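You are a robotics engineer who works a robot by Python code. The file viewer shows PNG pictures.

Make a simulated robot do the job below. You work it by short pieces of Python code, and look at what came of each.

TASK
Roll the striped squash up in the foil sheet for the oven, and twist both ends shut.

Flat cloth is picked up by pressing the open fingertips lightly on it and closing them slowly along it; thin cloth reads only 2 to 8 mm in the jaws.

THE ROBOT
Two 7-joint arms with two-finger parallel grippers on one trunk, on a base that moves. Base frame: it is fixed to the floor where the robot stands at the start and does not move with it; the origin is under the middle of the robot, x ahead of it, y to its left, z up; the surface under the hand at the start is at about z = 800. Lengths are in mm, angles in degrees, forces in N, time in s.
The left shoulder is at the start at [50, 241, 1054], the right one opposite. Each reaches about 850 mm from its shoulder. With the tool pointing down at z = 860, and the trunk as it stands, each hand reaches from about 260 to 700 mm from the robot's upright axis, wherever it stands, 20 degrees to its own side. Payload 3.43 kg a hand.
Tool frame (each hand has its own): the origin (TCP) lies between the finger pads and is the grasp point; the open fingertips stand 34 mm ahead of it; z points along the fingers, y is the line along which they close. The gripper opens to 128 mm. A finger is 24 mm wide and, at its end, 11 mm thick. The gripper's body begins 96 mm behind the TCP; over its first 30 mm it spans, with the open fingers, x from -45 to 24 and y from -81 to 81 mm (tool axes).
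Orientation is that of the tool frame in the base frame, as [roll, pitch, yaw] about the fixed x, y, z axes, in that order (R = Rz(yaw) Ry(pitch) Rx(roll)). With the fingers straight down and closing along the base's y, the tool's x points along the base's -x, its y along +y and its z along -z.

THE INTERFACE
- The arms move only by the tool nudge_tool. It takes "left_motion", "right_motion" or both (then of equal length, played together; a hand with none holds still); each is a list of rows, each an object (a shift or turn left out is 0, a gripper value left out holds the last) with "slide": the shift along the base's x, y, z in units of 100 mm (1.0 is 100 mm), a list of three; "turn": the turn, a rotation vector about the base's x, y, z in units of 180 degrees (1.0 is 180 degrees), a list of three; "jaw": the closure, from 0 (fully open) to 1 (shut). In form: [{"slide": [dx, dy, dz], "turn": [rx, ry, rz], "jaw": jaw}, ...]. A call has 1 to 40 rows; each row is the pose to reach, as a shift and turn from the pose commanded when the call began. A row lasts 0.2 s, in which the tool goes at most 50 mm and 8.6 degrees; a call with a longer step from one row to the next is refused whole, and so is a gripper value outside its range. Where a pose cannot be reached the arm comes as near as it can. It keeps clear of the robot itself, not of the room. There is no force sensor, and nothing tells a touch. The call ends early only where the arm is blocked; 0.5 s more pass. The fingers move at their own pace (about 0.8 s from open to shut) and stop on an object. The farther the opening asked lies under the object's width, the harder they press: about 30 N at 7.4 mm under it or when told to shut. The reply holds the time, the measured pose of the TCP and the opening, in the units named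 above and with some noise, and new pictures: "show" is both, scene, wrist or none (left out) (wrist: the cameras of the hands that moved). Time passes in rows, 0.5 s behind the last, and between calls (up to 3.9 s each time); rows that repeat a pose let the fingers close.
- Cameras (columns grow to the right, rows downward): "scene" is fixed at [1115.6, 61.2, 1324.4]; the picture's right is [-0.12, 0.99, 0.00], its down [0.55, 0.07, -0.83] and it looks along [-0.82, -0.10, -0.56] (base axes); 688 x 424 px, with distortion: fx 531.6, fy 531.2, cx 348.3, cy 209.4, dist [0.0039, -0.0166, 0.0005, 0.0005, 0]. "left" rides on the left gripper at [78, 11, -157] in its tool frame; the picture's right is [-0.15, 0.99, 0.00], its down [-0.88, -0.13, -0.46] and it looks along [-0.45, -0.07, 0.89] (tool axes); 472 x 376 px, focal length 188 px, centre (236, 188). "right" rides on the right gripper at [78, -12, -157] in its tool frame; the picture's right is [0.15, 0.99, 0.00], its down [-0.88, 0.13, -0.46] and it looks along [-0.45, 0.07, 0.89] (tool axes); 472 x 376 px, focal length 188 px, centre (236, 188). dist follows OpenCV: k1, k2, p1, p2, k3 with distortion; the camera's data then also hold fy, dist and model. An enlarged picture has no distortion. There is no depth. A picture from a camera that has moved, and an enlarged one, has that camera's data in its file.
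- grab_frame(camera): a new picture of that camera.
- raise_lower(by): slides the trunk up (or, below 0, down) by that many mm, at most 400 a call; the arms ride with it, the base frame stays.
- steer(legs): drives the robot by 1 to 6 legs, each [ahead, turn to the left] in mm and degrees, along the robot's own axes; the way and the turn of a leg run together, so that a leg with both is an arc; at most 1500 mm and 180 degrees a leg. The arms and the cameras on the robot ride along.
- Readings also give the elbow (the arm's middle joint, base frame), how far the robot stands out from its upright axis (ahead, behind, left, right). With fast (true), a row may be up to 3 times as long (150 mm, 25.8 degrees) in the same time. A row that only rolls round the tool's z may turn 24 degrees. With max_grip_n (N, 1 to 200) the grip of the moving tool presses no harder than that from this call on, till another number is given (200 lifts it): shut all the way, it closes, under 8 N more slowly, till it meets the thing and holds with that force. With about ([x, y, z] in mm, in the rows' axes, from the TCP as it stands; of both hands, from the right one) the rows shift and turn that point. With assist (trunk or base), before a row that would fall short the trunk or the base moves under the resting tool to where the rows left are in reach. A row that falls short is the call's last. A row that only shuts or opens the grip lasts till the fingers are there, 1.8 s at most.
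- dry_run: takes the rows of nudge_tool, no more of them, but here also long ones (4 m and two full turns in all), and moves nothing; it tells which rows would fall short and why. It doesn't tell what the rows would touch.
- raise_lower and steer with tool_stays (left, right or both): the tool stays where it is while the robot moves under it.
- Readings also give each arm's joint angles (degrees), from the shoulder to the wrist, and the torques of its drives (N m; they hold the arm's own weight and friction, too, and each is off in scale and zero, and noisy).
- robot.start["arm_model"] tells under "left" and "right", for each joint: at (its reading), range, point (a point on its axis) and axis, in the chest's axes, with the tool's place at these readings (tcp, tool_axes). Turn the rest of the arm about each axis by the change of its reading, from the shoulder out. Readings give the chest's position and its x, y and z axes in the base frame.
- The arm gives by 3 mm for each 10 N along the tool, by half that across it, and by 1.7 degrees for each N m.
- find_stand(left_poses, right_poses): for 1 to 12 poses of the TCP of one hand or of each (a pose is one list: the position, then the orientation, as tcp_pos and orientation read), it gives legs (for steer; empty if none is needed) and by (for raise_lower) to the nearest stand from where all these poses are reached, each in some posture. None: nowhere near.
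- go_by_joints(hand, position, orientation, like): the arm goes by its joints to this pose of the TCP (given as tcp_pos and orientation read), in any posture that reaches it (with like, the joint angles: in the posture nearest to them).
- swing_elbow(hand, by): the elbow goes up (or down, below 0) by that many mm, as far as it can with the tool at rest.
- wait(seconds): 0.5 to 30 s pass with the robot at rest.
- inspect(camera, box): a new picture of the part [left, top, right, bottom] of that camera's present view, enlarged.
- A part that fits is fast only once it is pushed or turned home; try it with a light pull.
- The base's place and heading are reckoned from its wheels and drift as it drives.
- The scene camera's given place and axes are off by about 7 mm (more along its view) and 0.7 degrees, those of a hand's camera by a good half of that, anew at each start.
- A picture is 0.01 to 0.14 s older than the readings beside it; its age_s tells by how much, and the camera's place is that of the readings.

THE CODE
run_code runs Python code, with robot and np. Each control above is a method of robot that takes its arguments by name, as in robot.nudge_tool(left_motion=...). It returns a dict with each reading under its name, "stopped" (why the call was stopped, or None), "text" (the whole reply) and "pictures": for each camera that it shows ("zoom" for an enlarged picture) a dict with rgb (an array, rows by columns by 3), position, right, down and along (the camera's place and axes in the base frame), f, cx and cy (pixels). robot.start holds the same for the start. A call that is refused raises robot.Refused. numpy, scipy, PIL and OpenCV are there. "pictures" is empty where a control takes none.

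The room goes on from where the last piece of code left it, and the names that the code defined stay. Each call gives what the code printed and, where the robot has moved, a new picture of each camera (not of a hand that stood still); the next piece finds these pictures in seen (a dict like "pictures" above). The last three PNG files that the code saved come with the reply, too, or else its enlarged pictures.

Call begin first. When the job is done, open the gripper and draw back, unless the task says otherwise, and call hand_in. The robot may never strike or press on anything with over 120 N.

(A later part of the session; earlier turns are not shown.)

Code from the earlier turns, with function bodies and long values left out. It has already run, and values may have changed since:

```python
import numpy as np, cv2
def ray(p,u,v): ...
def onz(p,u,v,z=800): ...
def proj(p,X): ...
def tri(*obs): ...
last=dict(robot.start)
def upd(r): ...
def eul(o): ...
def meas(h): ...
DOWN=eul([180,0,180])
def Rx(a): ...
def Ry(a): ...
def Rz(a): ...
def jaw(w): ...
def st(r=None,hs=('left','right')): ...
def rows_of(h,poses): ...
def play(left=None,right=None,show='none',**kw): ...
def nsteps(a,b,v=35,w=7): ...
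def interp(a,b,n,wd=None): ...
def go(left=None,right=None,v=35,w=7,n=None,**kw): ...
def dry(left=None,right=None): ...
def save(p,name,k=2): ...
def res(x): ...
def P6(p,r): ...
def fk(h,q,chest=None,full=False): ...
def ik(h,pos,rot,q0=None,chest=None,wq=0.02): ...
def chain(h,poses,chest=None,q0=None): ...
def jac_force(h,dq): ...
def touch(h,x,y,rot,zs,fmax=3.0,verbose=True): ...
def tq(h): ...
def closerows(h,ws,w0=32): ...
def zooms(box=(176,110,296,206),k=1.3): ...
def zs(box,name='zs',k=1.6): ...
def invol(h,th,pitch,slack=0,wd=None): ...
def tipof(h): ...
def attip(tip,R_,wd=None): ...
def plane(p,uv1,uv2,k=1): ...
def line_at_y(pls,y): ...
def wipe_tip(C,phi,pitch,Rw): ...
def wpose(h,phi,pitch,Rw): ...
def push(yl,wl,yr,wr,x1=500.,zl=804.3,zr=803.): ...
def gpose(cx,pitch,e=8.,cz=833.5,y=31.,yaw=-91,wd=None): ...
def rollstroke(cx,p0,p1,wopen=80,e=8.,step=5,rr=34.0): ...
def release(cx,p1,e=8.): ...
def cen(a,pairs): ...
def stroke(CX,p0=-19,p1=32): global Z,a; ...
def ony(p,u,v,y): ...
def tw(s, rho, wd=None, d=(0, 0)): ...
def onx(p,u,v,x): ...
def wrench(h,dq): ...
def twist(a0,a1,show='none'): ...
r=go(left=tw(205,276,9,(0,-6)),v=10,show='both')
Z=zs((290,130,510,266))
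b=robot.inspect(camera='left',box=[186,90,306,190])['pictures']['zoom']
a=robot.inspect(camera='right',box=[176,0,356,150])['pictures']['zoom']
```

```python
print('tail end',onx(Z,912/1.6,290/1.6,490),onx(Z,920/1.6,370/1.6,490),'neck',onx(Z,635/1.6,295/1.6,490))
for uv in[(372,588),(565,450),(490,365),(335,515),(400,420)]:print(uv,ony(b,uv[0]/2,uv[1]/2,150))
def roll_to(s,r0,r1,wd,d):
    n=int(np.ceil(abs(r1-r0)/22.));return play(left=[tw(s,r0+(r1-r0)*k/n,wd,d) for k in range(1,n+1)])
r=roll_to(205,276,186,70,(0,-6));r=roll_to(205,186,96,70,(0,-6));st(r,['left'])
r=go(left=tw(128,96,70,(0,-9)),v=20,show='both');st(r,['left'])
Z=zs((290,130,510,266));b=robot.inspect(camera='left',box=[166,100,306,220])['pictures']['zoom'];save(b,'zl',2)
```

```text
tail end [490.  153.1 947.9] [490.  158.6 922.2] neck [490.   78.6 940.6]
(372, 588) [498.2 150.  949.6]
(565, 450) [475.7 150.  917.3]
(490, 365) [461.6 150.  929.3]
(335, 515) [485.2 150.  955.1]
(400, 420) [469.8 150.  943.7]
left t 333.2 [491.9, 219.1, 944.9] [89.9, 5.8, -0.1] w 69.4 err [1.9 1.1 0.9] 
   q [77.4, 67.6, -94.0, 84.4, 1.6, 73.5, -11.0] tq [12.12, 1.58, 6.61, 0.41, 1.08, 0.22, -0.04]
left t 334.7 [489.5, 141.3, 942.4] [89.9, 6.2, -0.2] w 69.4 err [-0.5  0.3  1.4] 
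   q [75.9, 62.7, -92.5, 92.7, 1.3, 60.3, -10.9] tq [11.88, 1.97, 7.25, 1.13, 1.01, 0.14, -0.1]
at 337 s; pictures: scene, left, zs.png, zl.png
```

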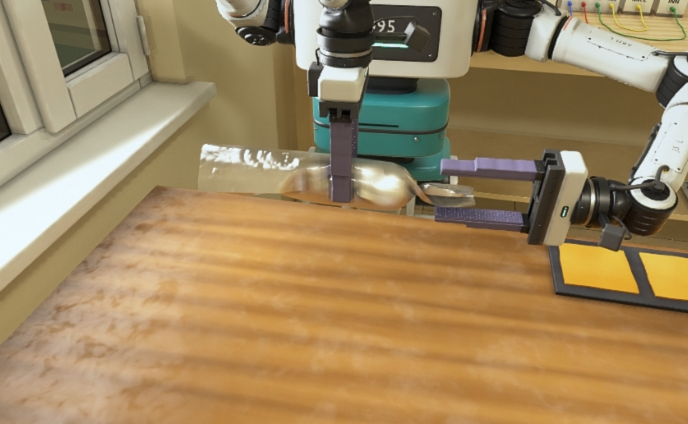

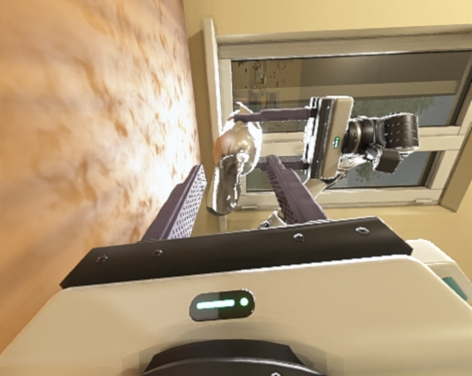

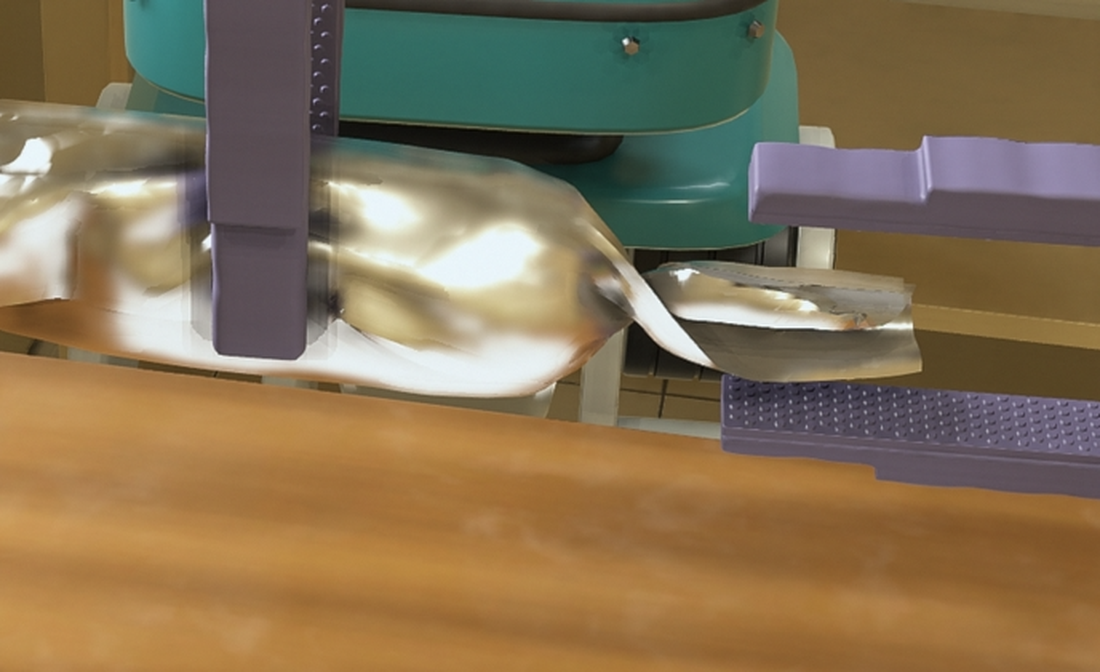

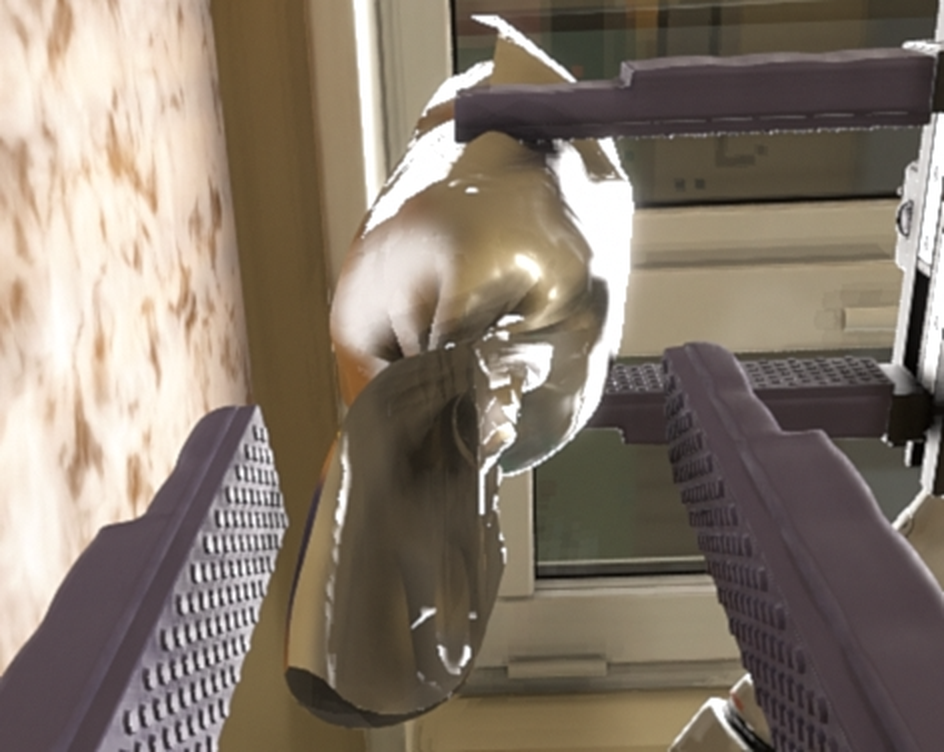

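```python
TR0=tq('right')
r=play(left=[tw(127,96,w_,(-3,-11)) for w_ in(56,44,34,26,18,11,5,0,0)],max_grip_n=20);st(r,['left'])
r=twist((127,96,-3,-11),(125,141,-2,-10))
r=twist((125,141,-2,-10),(122,186,-1,-9),'both')
Z=zs((290,130,510,266));b=robot.inspect(camera='left',box=[166,100,306,220])['pictures']['zoom'];save(b,'zl',2)
a=robot.inspect(camera='right',box=[176,0,356,150])['pictures']['zoom'];save(a,'zr',1.5)
```

```text
left t 345.4 [487.9, 139.7, 940.8] [90.0, 5.9, -0.1] w 2.3 err [ 0.9 -0.3  1.8] 
   q [75.5, 63.1, -92.3, 93.4, 1.2, 59.9, -11.3] tq [11.98, 1.27, 7.1, 0.88, 1.01, 0.26, -0.12]
[125. 141.  -2. -10.] left [488.4, 137.9, 941.2] err [ 0.4 -0.1  1.2] w 2.3 j7 30.2 tq7 -0.01 | force on holder [-0.1  0.4 -0. ] [489.7, -20.6, 974.1] 66.7
[122. 186.  -1.  -9.] left [488.7, 135.8, 941.7] err [-0.3  0.8  0.7] w 2.3 j7 71.2 tq7 -0.09 | force on holder [-0.1  0.5 -0.3] [489.8, -20.7, 973.9] 66.7
at 353 s; pictures: scene, left, zs.png, zl.png, zr.png
```

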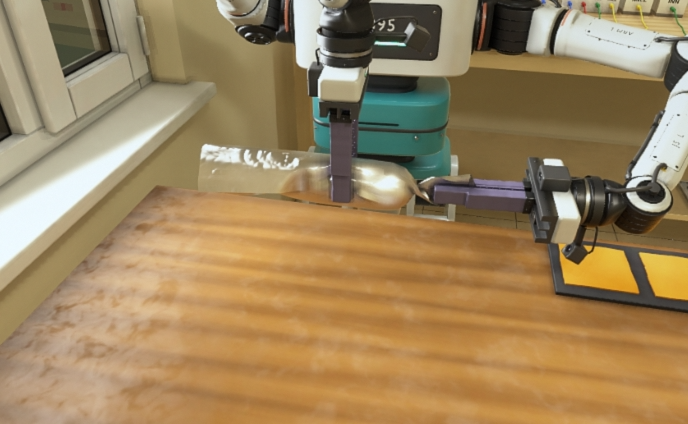

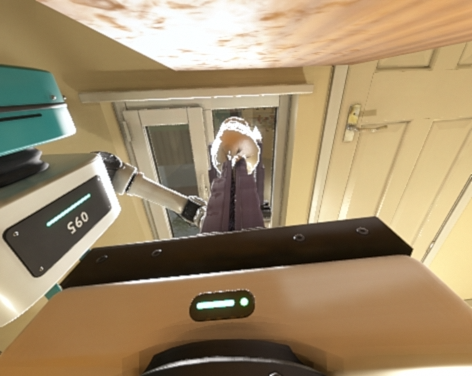

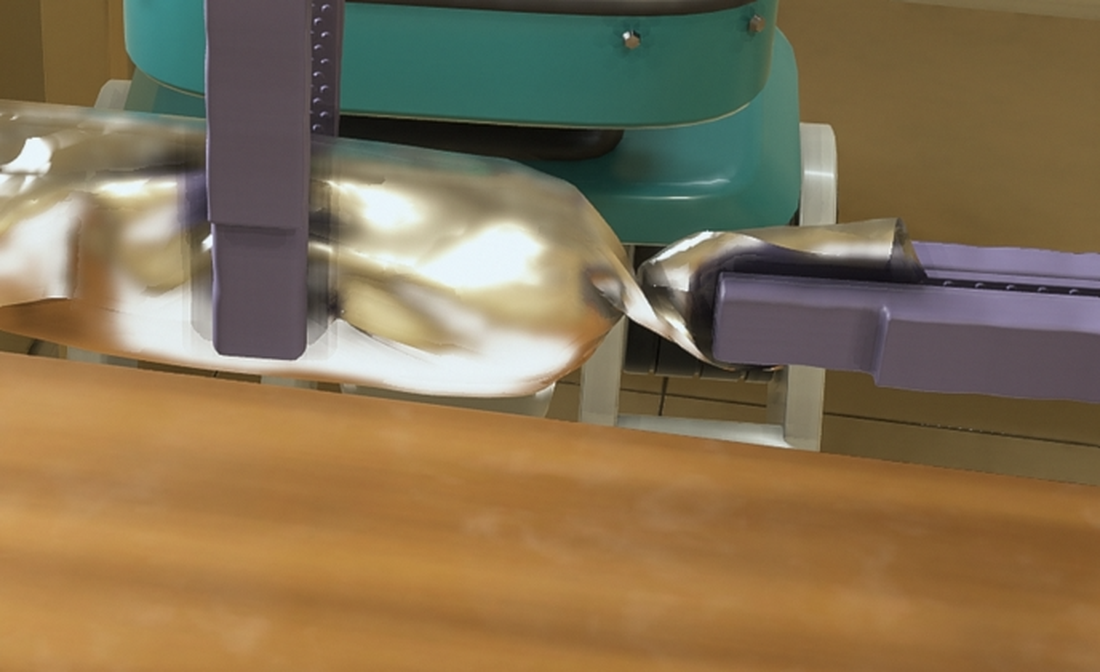

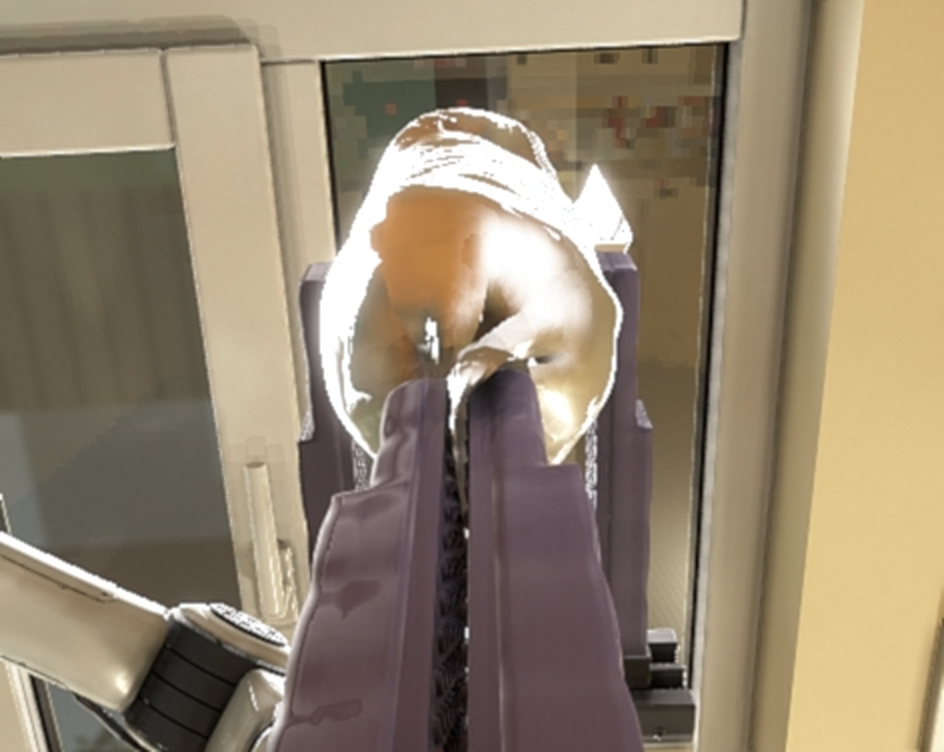

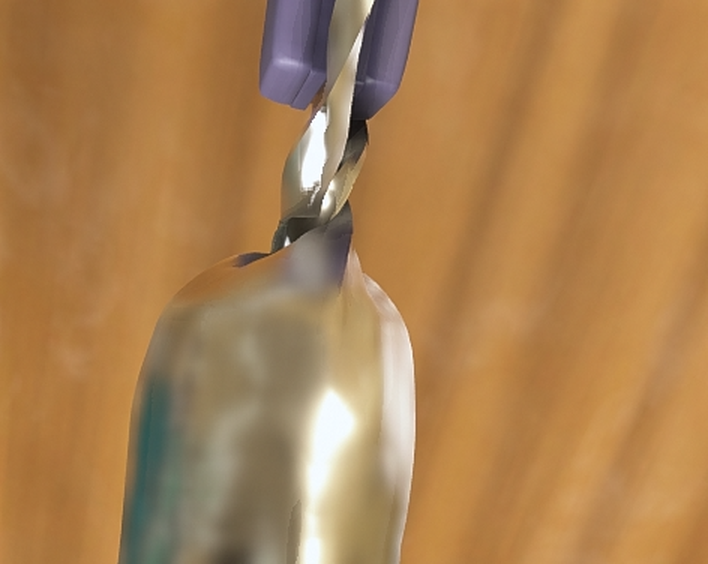

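```python
r=twist((122,186,-1,-9),(121,228,-1,-9))
r=twist((121,228,-1,-9),(120,270,-1,-9))
r=play(left=[tw(120,270,w_,(-1,-9)) for w_ in(9,14,14)])
r=go(left=tw(135,268,14,(-1,-9)),v=6,w=2)
r=go(left=tw(215,268,14,(-1,-9)),v=14,show='both');st(r)
Z=zs((290,130,510,266));b=robot.inspect(camera='left',box=[186,90,306,190])['pictures']['zoom'];save(b,'zl',2)
a=robot.inspect(camera='right',box=[176,0,356,150])['pictures']['zoom'];save(a,'zr',1.5)
```

```text
[121. 228.  -1.  -9.] left [489.6, 134.6, 942.8] err [0.6 0.6 1.8] w 2.2 j7 109.0 tq7 0.01 | force on holder [-0.1  0.7 -0.3] [489.7, -20.6, 974.0] 66.7
[120. 270.  -1.  -9.] left [490.3, 133.2, 941.7] err [1.3 0.2 0.7] w 2.2 j7 147.3 tq7 0.03 | force on holder [-0.2  0.5 -0.2] [489.6, -20.6, 974.1] 66.7
left t 366.7 [489.1, 228.8, 942.3] [-90.0, 2.0, -180.0] w 13.5 err [0.1 0.8 1.3] 
   q [97.3, 64.6, -124.7, 82.5, 14.4, 76.8, 150.0] tq [12.25, -1.92, 6.57, -0.29, 1.01, 0.56, -0.01]
right t 366.7 [489.7, -20.9, 974.1] [-179.9, 0.2, 90.2] w 66.7 err [-0.3 -0.9 -0.9] 
   q [126.6, 9.5, -114.8, 81.9, -51.3, 80.9, -29.1] tq [13.98, 0.56, 6.06, -3.76, -0.06, -0.1, 0.03]
at 370 s; pictures: scene, left, zs.png, zl.png, zr.png
```

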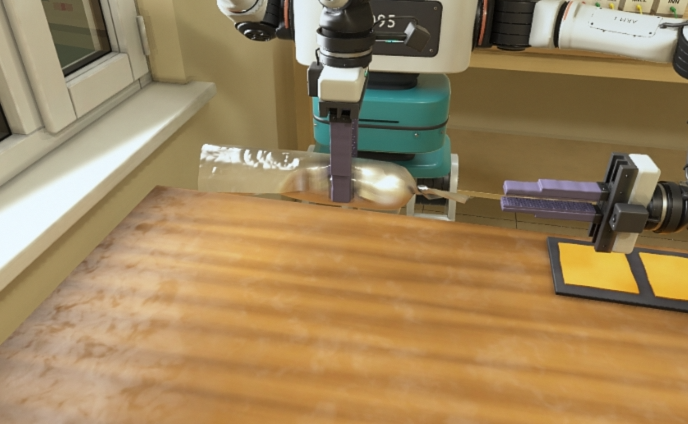

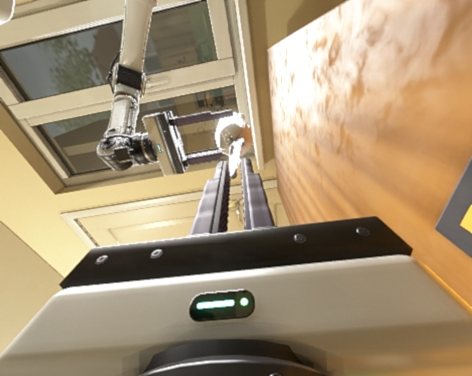

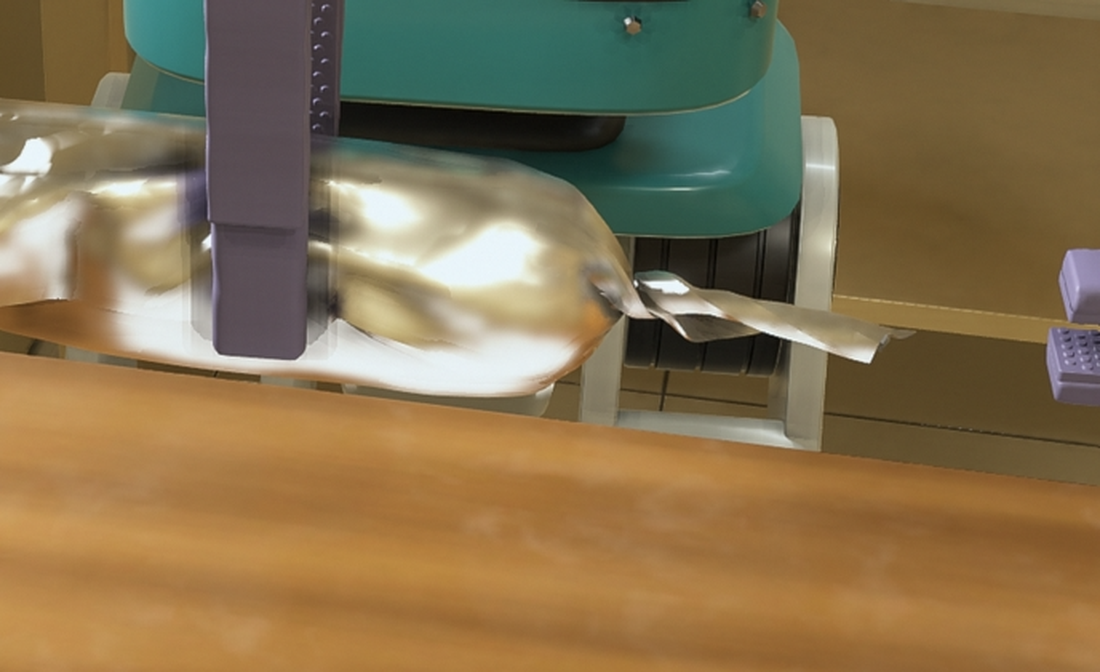

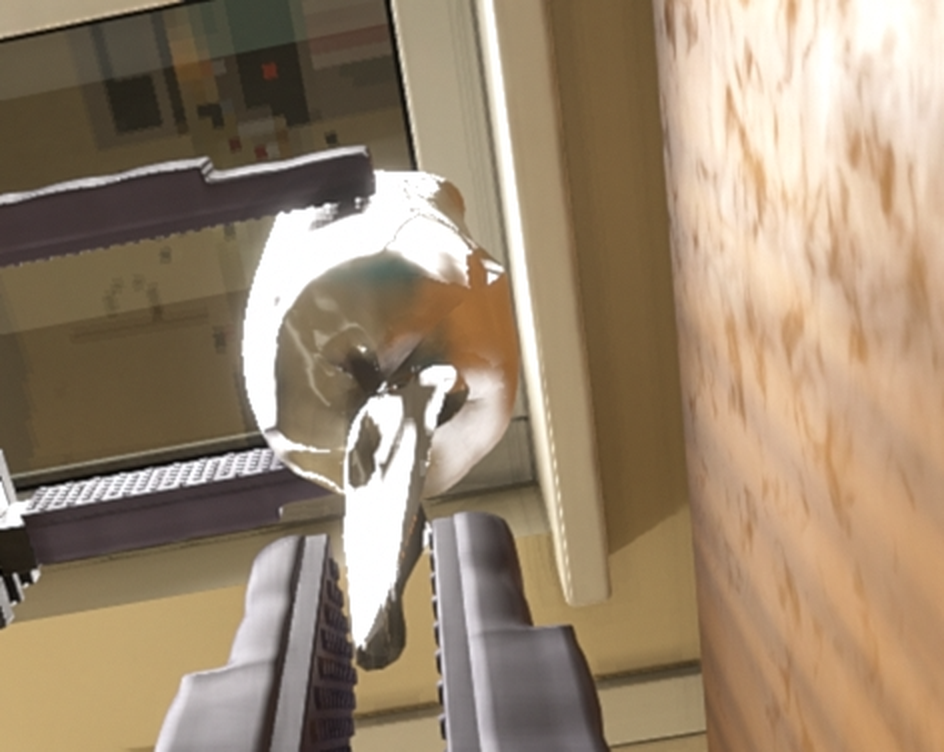

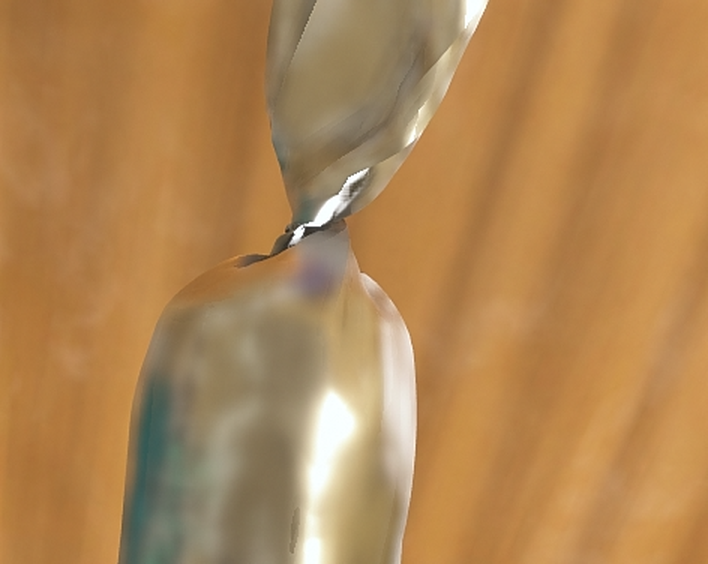

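```python
Z=zs((385,160,485,222));a=robot.inspect(camera='right',box=[226,20,306,84])['pictures']['zoom'];save(a,'zr',2)
def hold(yaw,c=(490,-21,950)): return (np.array(c,float)+[0,0,25],Rz(yaw)*DOWN)
print(last['chest position'],last['trunk travel left (down, up)'])
dry(right=[hold(y) for y in(-130,-170,-210,-250,-270)])
```

```text
[28.5, 0.7, 1070.4] [-241.0, 160.0]
every row is in reach
at 377 s; pictures: scene, zs.png, zr.png
```

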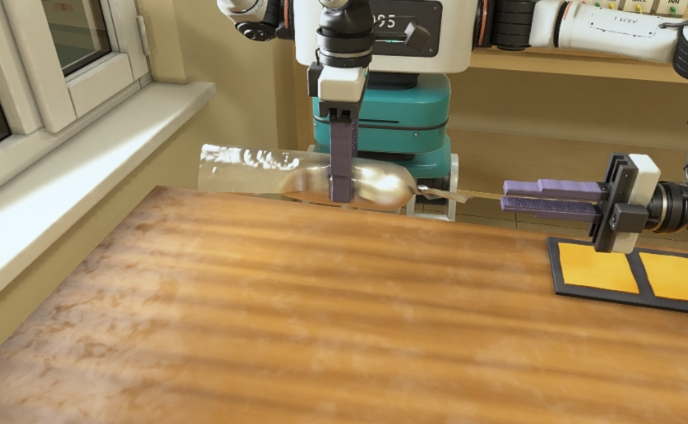

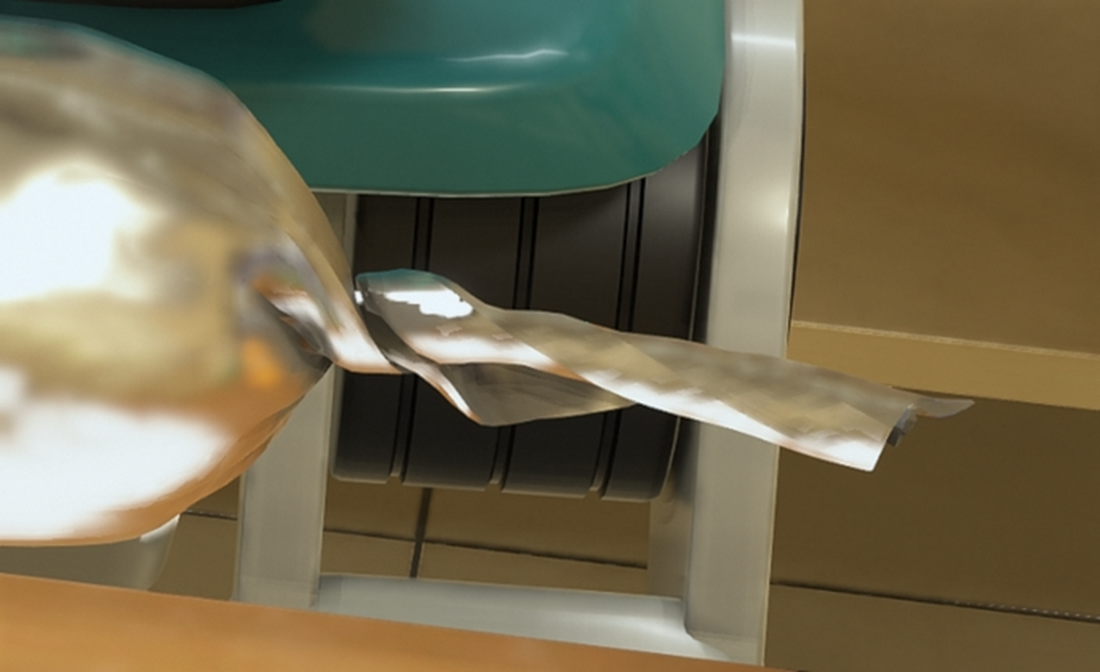

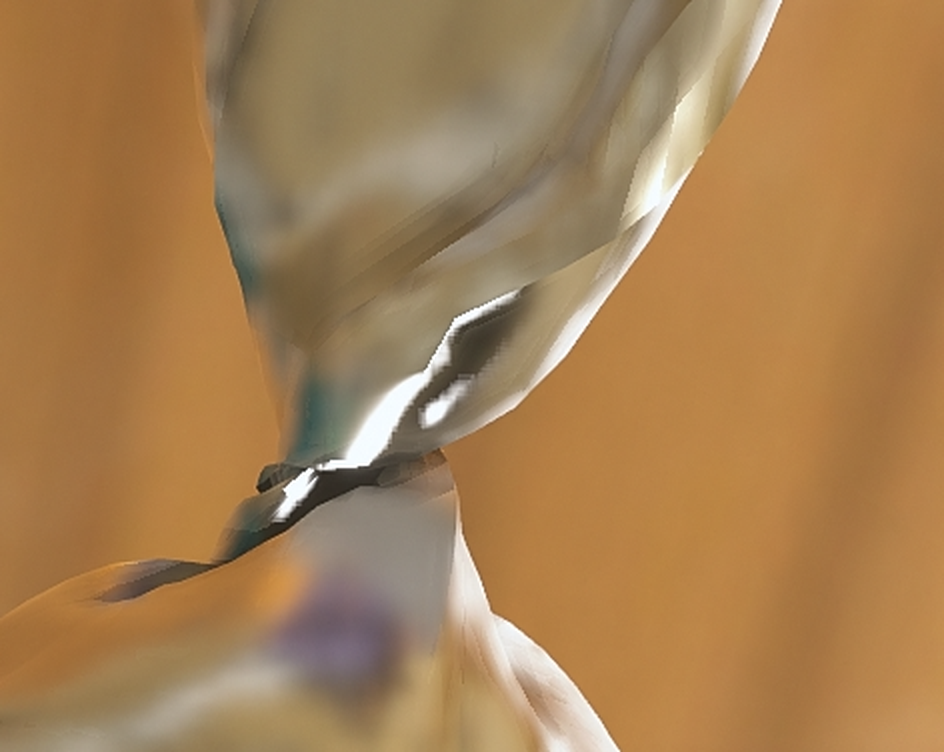

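```python
r=go(left=tw(285,268,128,(0,-5)),v=25)
r=go(right=hold(-180),w=7,show='scene');st(r,['right']);save(r['pictures']['scene'],'scene_b',1);print(last['right_elbow'])
r=go(right=hold(-270),w=7,show='both');st(r,['right']);print(last['right_elbow'])
Z=zs((190,90,550,300))
b=robot.inspect(camera='left',box=[186,90,306,190])['pictures']['zoom'];save(b,'zl',2)
```

```text
right t 386.3 [489.4, -21.1, 976.1] [-179.8, 0.1, -0.1] w 66.7 err [-0.6 -0.1  1.1] 
   q [135.3, 4.5, -128.0, 81.9, -37.7, 73.4, 53.2] tq [13.54, 1.47, 4.45, -4.58, -0.14, -0.1, -0.03]
[306.5, -248.5, 1280.7]
right t 390.2 [490.0, -22.4, 974.2] [-179.9, 0.3, -90.1] w 66.6 err [ 0.  -1.4 -0.8] 
   q [136.5, 3.8, -129.7, 82.1, -35.9, 72.4, 142.1] tq [12.66, 2.03, 4.82, -4.87, -0.03, -0.03, -0.02]
[301.6, -245.9, 1286.6]
at 390 s; pictures: scene, right, left, scene_b.png, zs.png, zl.png
```

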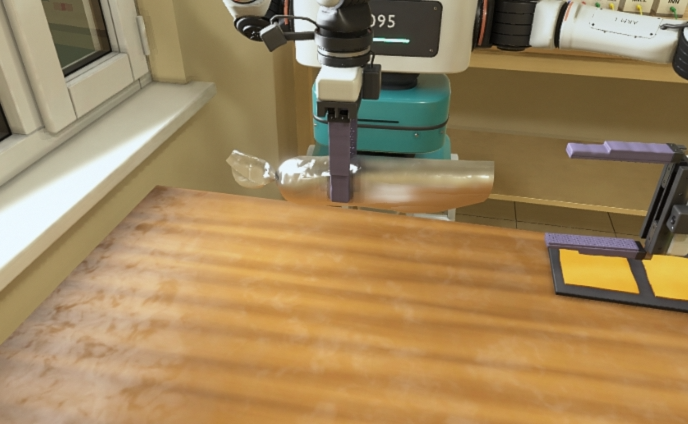

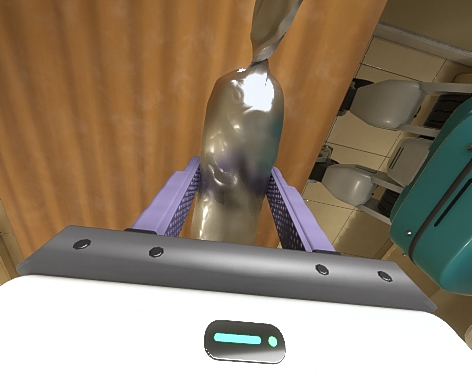

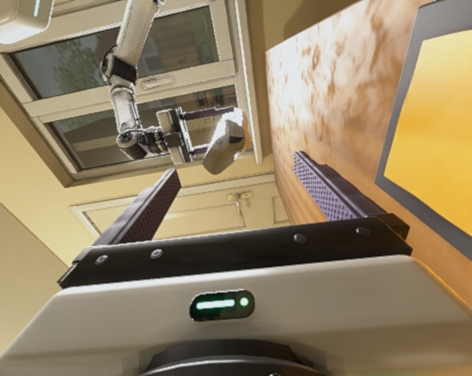

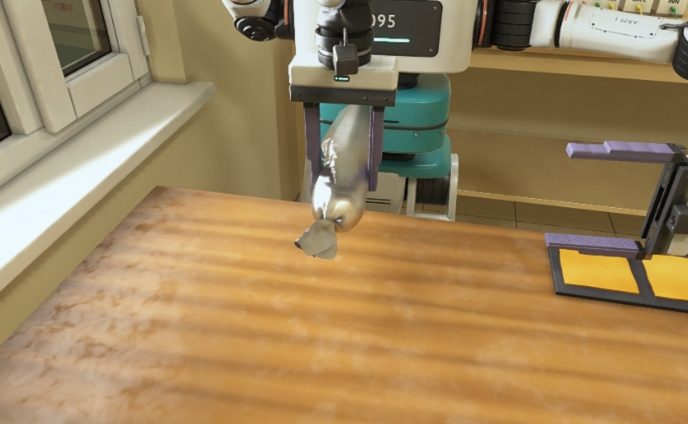

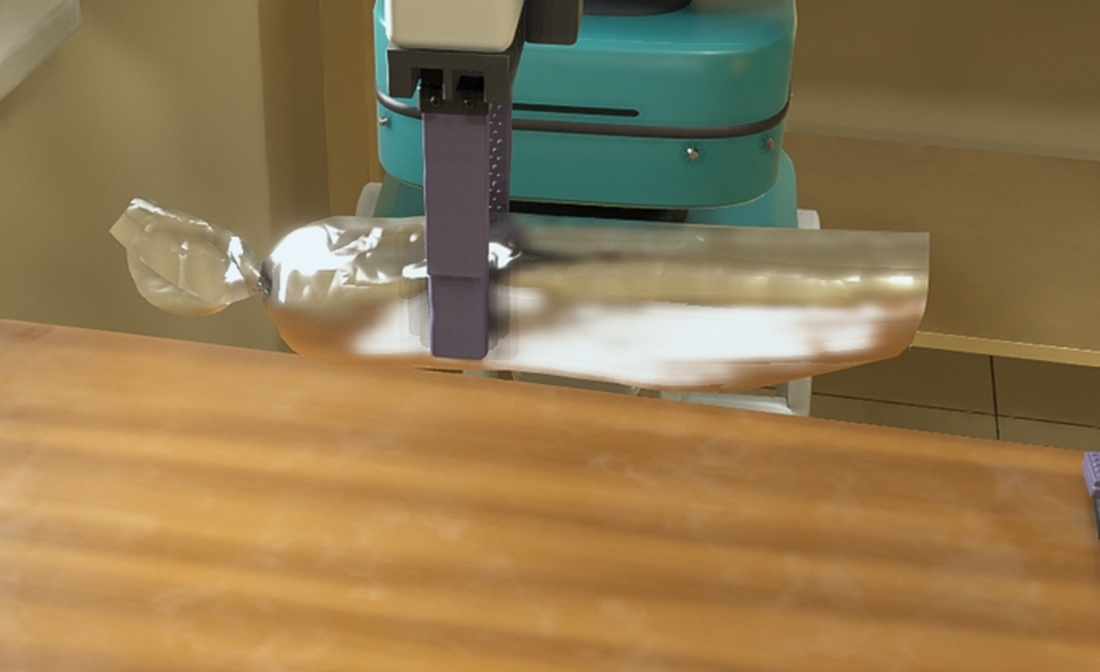

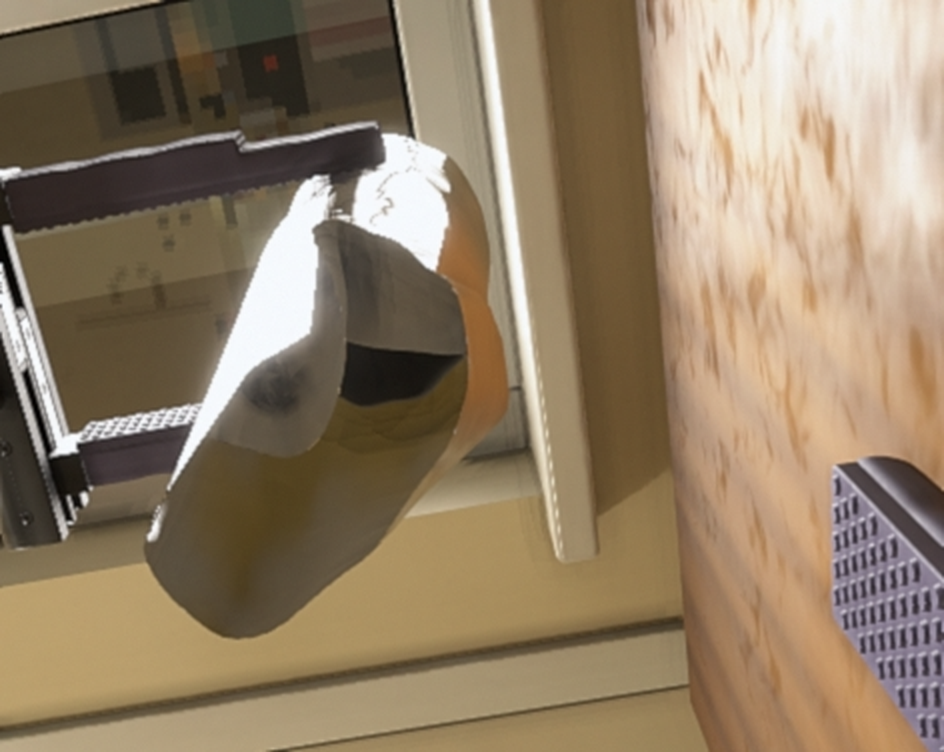

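```python
b0=b
r=go(left=tw(250,270,128,(70,5)),v=25,show='both');st(r,['left'])
pl_=r['pictures']['left'];print(pl_['position']);u,v=proj(pl_,[490,178,960])[0]
b=robot.inspect(camera='left',box=[int(u-70),int(v-55),int(u+70),int(v+55)])['pictures']['zoom'];save(b,'zl',2)
```

```text
left t 391.5 [560.6, 262.3, 954.3] [-89.8, 0.0, 179.9] w 127.8 err [ 0.6 -0.7 -0.7] 
   q [91.8, 52.2, -120.3, 55.6, 18.1, 90.8, 157.3] tq [15.28, 0.12, 5.07, -0.85, 1.23, 0.27, -0.06]
[483.5 419.6 944.5]
at 391 s; pictures: scene, left, zl.png
```

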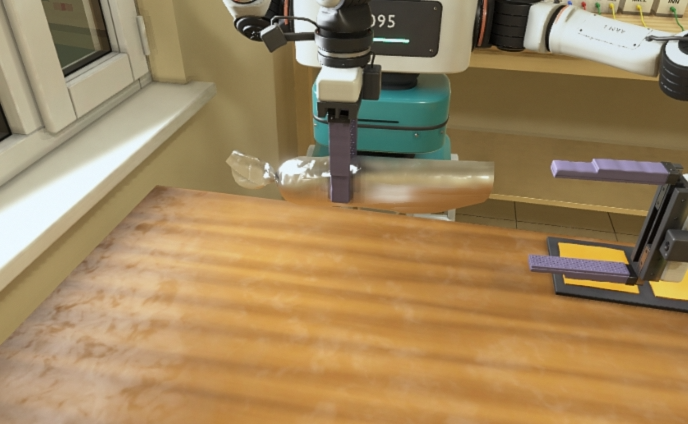

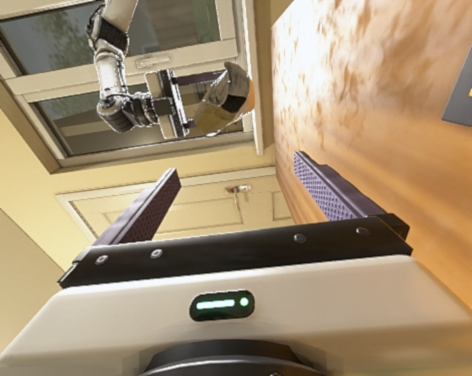

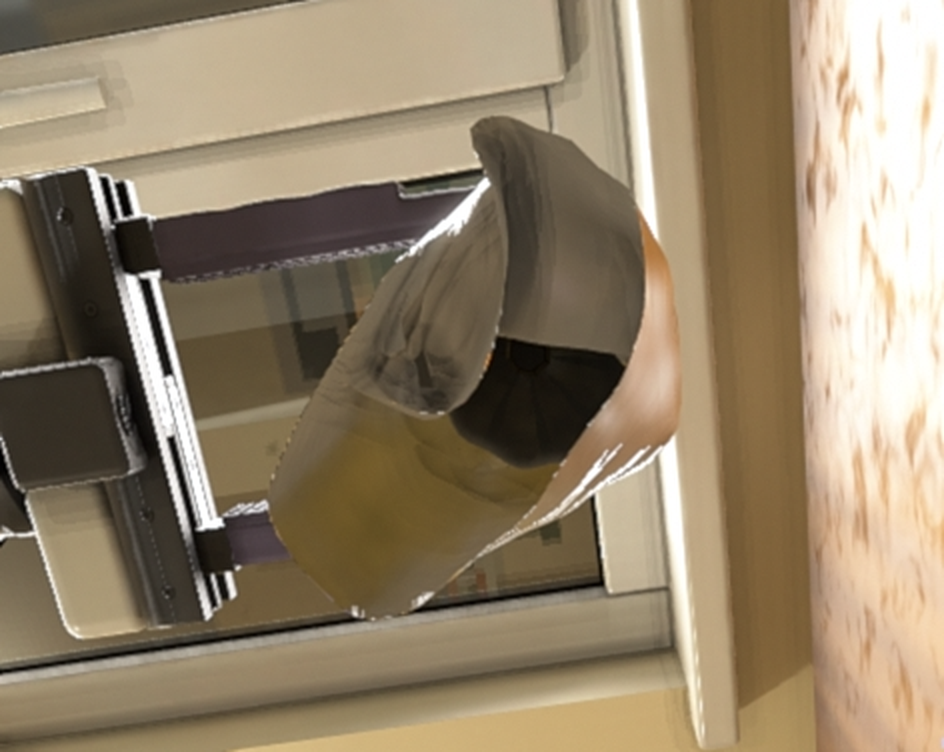

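```python
for n_,uv in[('nearbottom',(485,118)),('bottom',(645,280)),('farlow',(555,480)),('far',(375,618)),('top',(272,500)),('upper',(385,285)),('flapend',(488,180)),('inner',(430,415))]:print(n_,ony(b,uv[0]/2,uv[1]/2,176))
print('stem',ony(b,530/2,352/2,66))
print('tri far',tri((b,375/2,618/2),(b0,240/2,638/2)),'tri near',tri((b,478/2,125/2),(b0,320/2,226/2)))
print('end',onx(Z,929/1.6,233/1.6,505),onx(Z,908/1.6,350/1.6,500),'neck1',onx(Z,262/1.6,280/1.6,490))
```

```text
nearbottom [452.9 176.  951.8]
bottom [479.4 176.  929. ]
farlow [508.5 176.  948.6]
far [527.7 176.  985.7]
top [504.4 176.  999.8]
upper [473.7 176.  972.5]
flapend [461.3 176.  952.8]
inner [494.6 176.  968.8]
stem [489.1  66.  952.3]
tri far (array([531.4, 155.3, 990.5]), [1.2, 1.2]) tri near (array([449. , 139.4, 955.5]), [1.1, 1.1])
end [505.  171.2 999.3] [500.  171.8 938.5] neck1 [ 490.  -118.8  947.1]
at 391 s; pictures: none, as the robot has not moved
```

```python
r=go(left=tw(235,238,128,(-2,10)),v=20,w=6)
r=go(left=tw(140,238,128,(-2,10)),v=20)
TR0=tq('right')
r=play(left=[tw(140,238,w_,(-2,10)) for w_ in(108,90,76,64,54,45,37,30,23,16,10,5,0,0)],max_grip_n=20,show='both');st(r)
Z=zs((300,90,620,290));b=robot.inspect(camera='left',box=[156,80,316,220])['pictures']['zoom'];save(b,'zl',2)
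```

```text
left t 402.3 [488.2, 154.4, 961.1] [-90.1, 32.0, 180.0] w 2.0 err [0.2 1.4 1.1] 
   q [93.4, 62.5, -115.3, 92.5, 12.7, 62.9, 122.8] tq [12.26, -0.84, 6.81, 0.08, 0.97, 0.41, -0.07]
right t 402.3 [490.9, -21.8, 974.3] [-179.9, 0.3, -90.0] w 66.6 err [ 0.9 -0.8 -0.7] 
   q [136.0, 3.9, -129.6, 82.7, -36.5, 71.8, 142.4] tq [13.11, 1.67, 4.44, -4.67, -0.12, -0.01, 0.02]
at 402 s; pictures: scene, left, zs.png, zl.png
```

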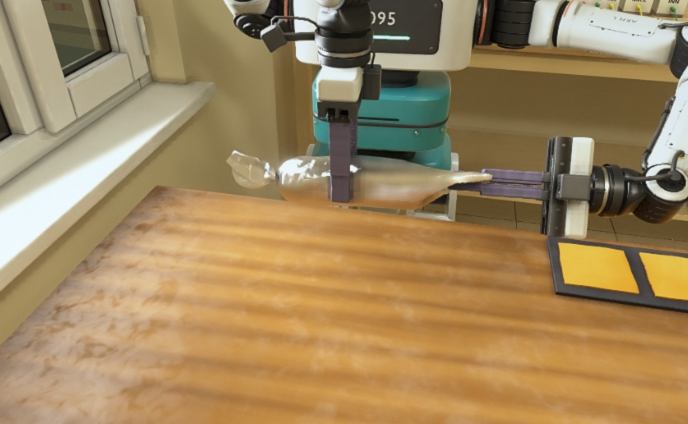

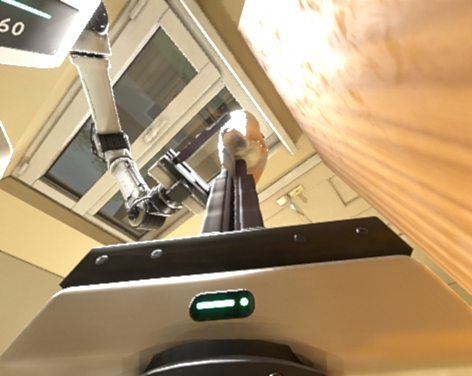

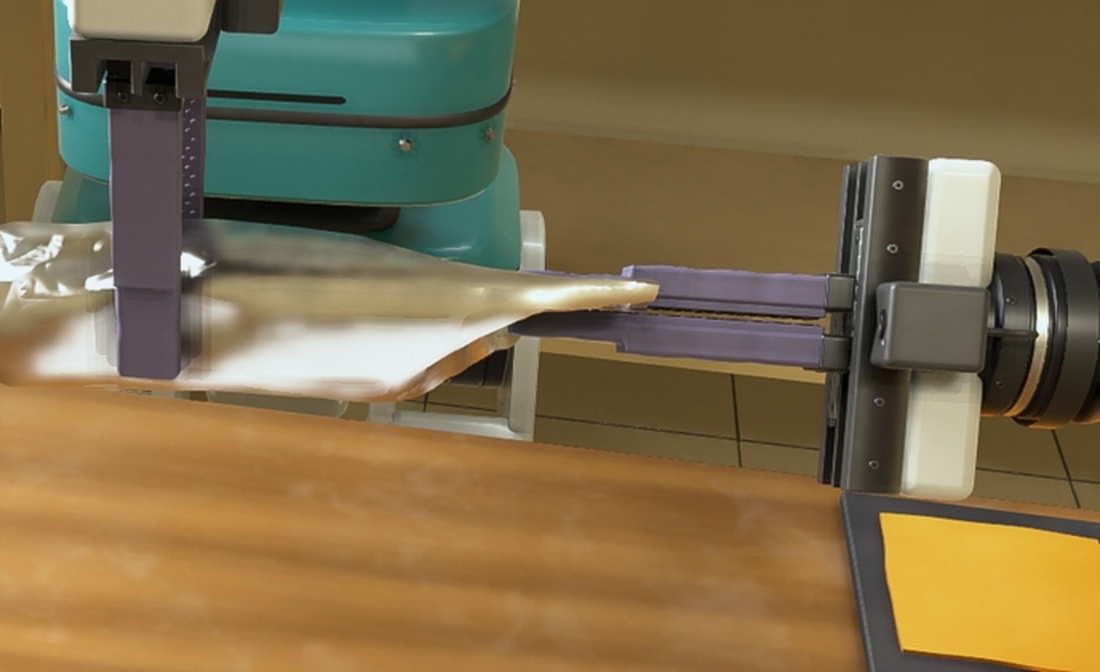

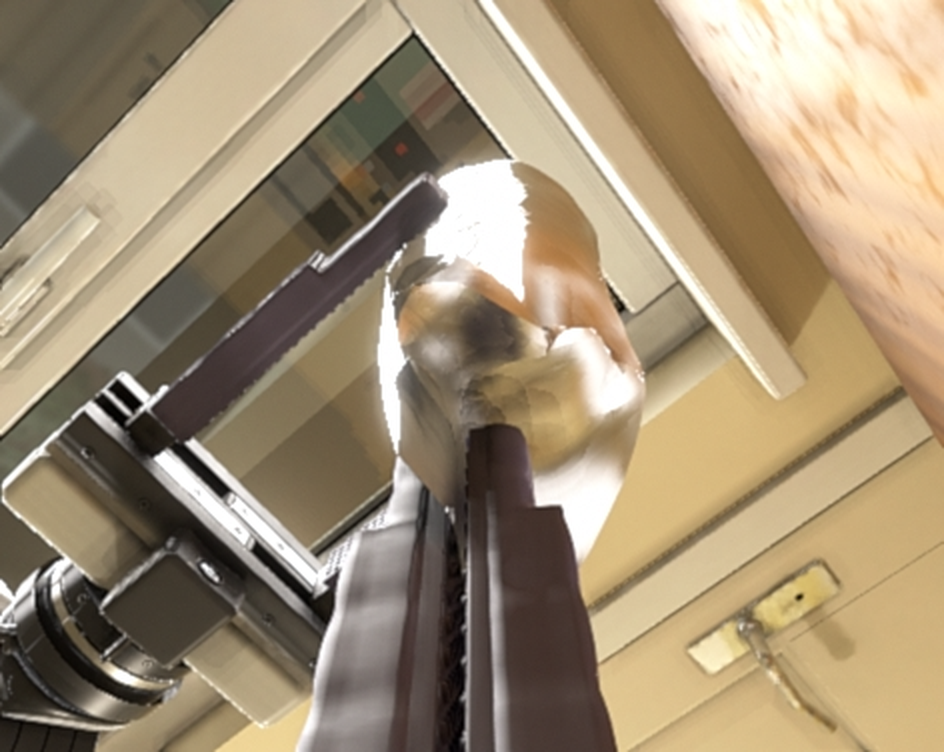

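```python
r=twist((140,238,-2,10),(138,193,-1,8))
r=twist((138,193,-1,8),(135,148,0,6),'scene');Z=zs((300,90,620,290),'zs0')
r=twist((135,148,0,6),(131,103,0,5))
r=twist((131,103,0,5),(127,58,0,4),'both')
Z=zs((300,90,620,290));b=robot.inspect(camera='left',box=[156,80,316,220])['pictures']['zoom'];save(b,'zl',2)
```

```text
[138. 193.  -1.   8.] left [490.9, 151.9, 959.9] err [1.9 0.9 1.9] w 2.0 j7 82.1 tq7 -0.11 | force on holder [ 0.7  1.3 -0.9] [490.9, -21.6, 974.3] 66.6
[135. 148.   0.   6.] left [491.3, 147.9, 956.3] err [ 1.3 -0.1  0.3] w 2.0 j7 40.4 tq7 -0.15 | force on holder [ 0.6  1.7 -1.1] [490.9, -21.6, 974.3] 66.6
[131. 103.   0.   5.] left [490.5, 144.3, 955.4] err [0.5 0.3 0.4] w 2.0 j7 -1.9 tq7 -0.12 | force on holder [ 0.3  1.2 -0.9] [490.8, -21.6, 974.2] 66.6
[127.  58.   0.   4.] left [490.3, 139.8, 956.7] err [ 0.3 -0.2  2.7] w 2.0 j7 -43.3 tq7 -0.11 | force on holder [ 0.7  1.7 -1.5] [490.9, -21.6, 974.1] 66.6
at 408 s; pictures: scene, left, zs0.png, zs.png, zl.png
```

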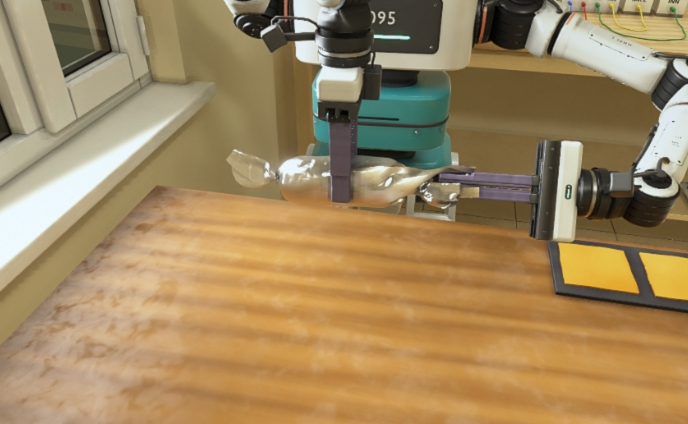

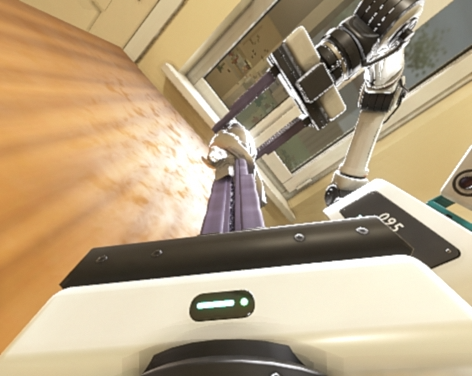

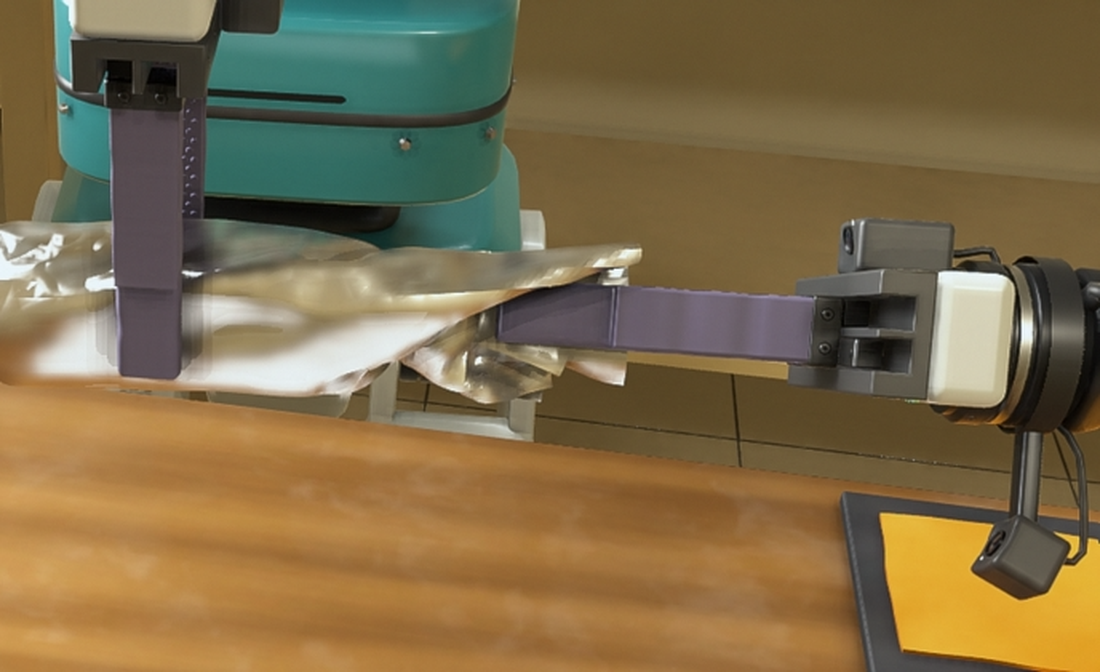

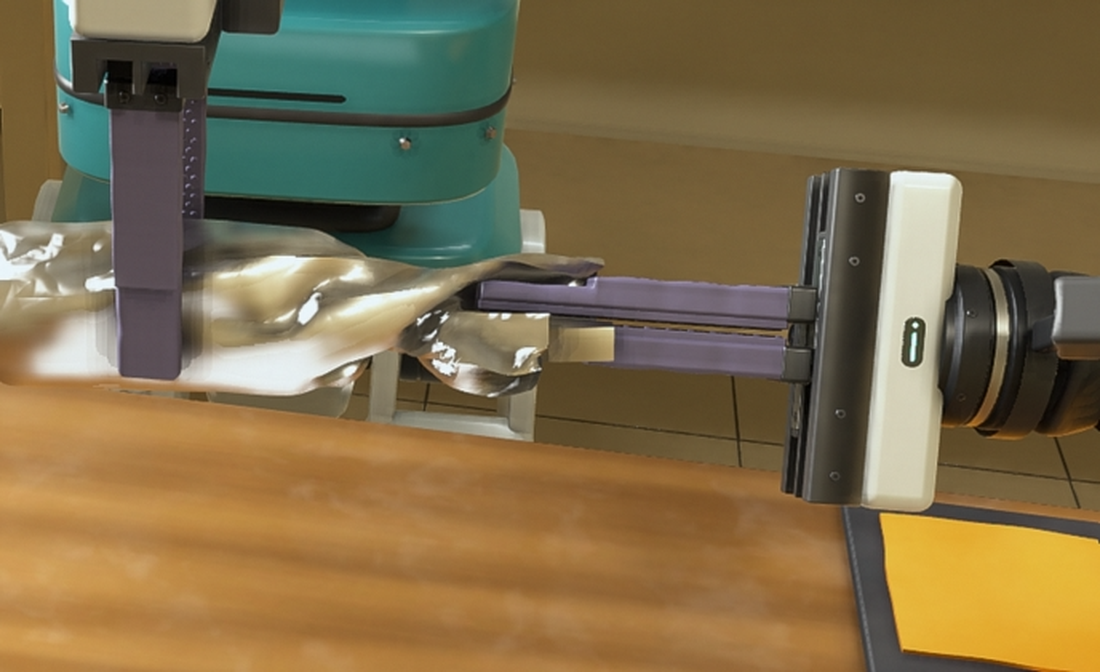

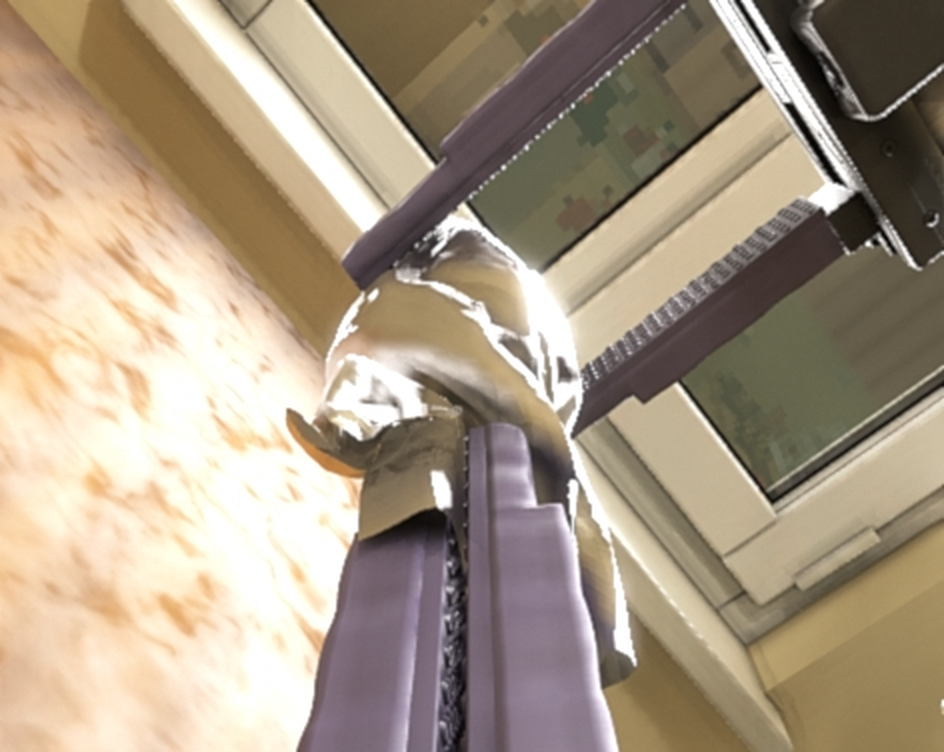

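```python
r=twist((127,58,0,4),(124,5,0,4),'scene');Z=zs((300,90,620,290),'zs0')
r=twist((124,5,0,4),(120,-50,0,3),'both')
Z=zs((300,90,620,290));b=robot.inspect(camera='left',box=[156,80,316,220])['pictures']['zoom'];save(b,'zl',2)
```

```text
[124.   5.   0.   4.] left [490.4, 136.6, 954.3] err [ 0.4 -0.4  0.3] w 2.0 j7 -91.8 tq7 -0.03 | force on holder [ 0.6  1.3 -1.4] [490.9, -21.7, 974.1] 66.6
[120. -50.   0.   3.] left [491.4, 133.9, 953.8] err [1.4 0.9 0.8] w 2.0 j7 -141.1 tq7 -0.05 | force on holder [ 0.7  1.  -1.3] [491.0, -21.8, 974.2] 66.6
at 412 s; pictures: scene, left, zs0.png, zs.png, zl.png
```

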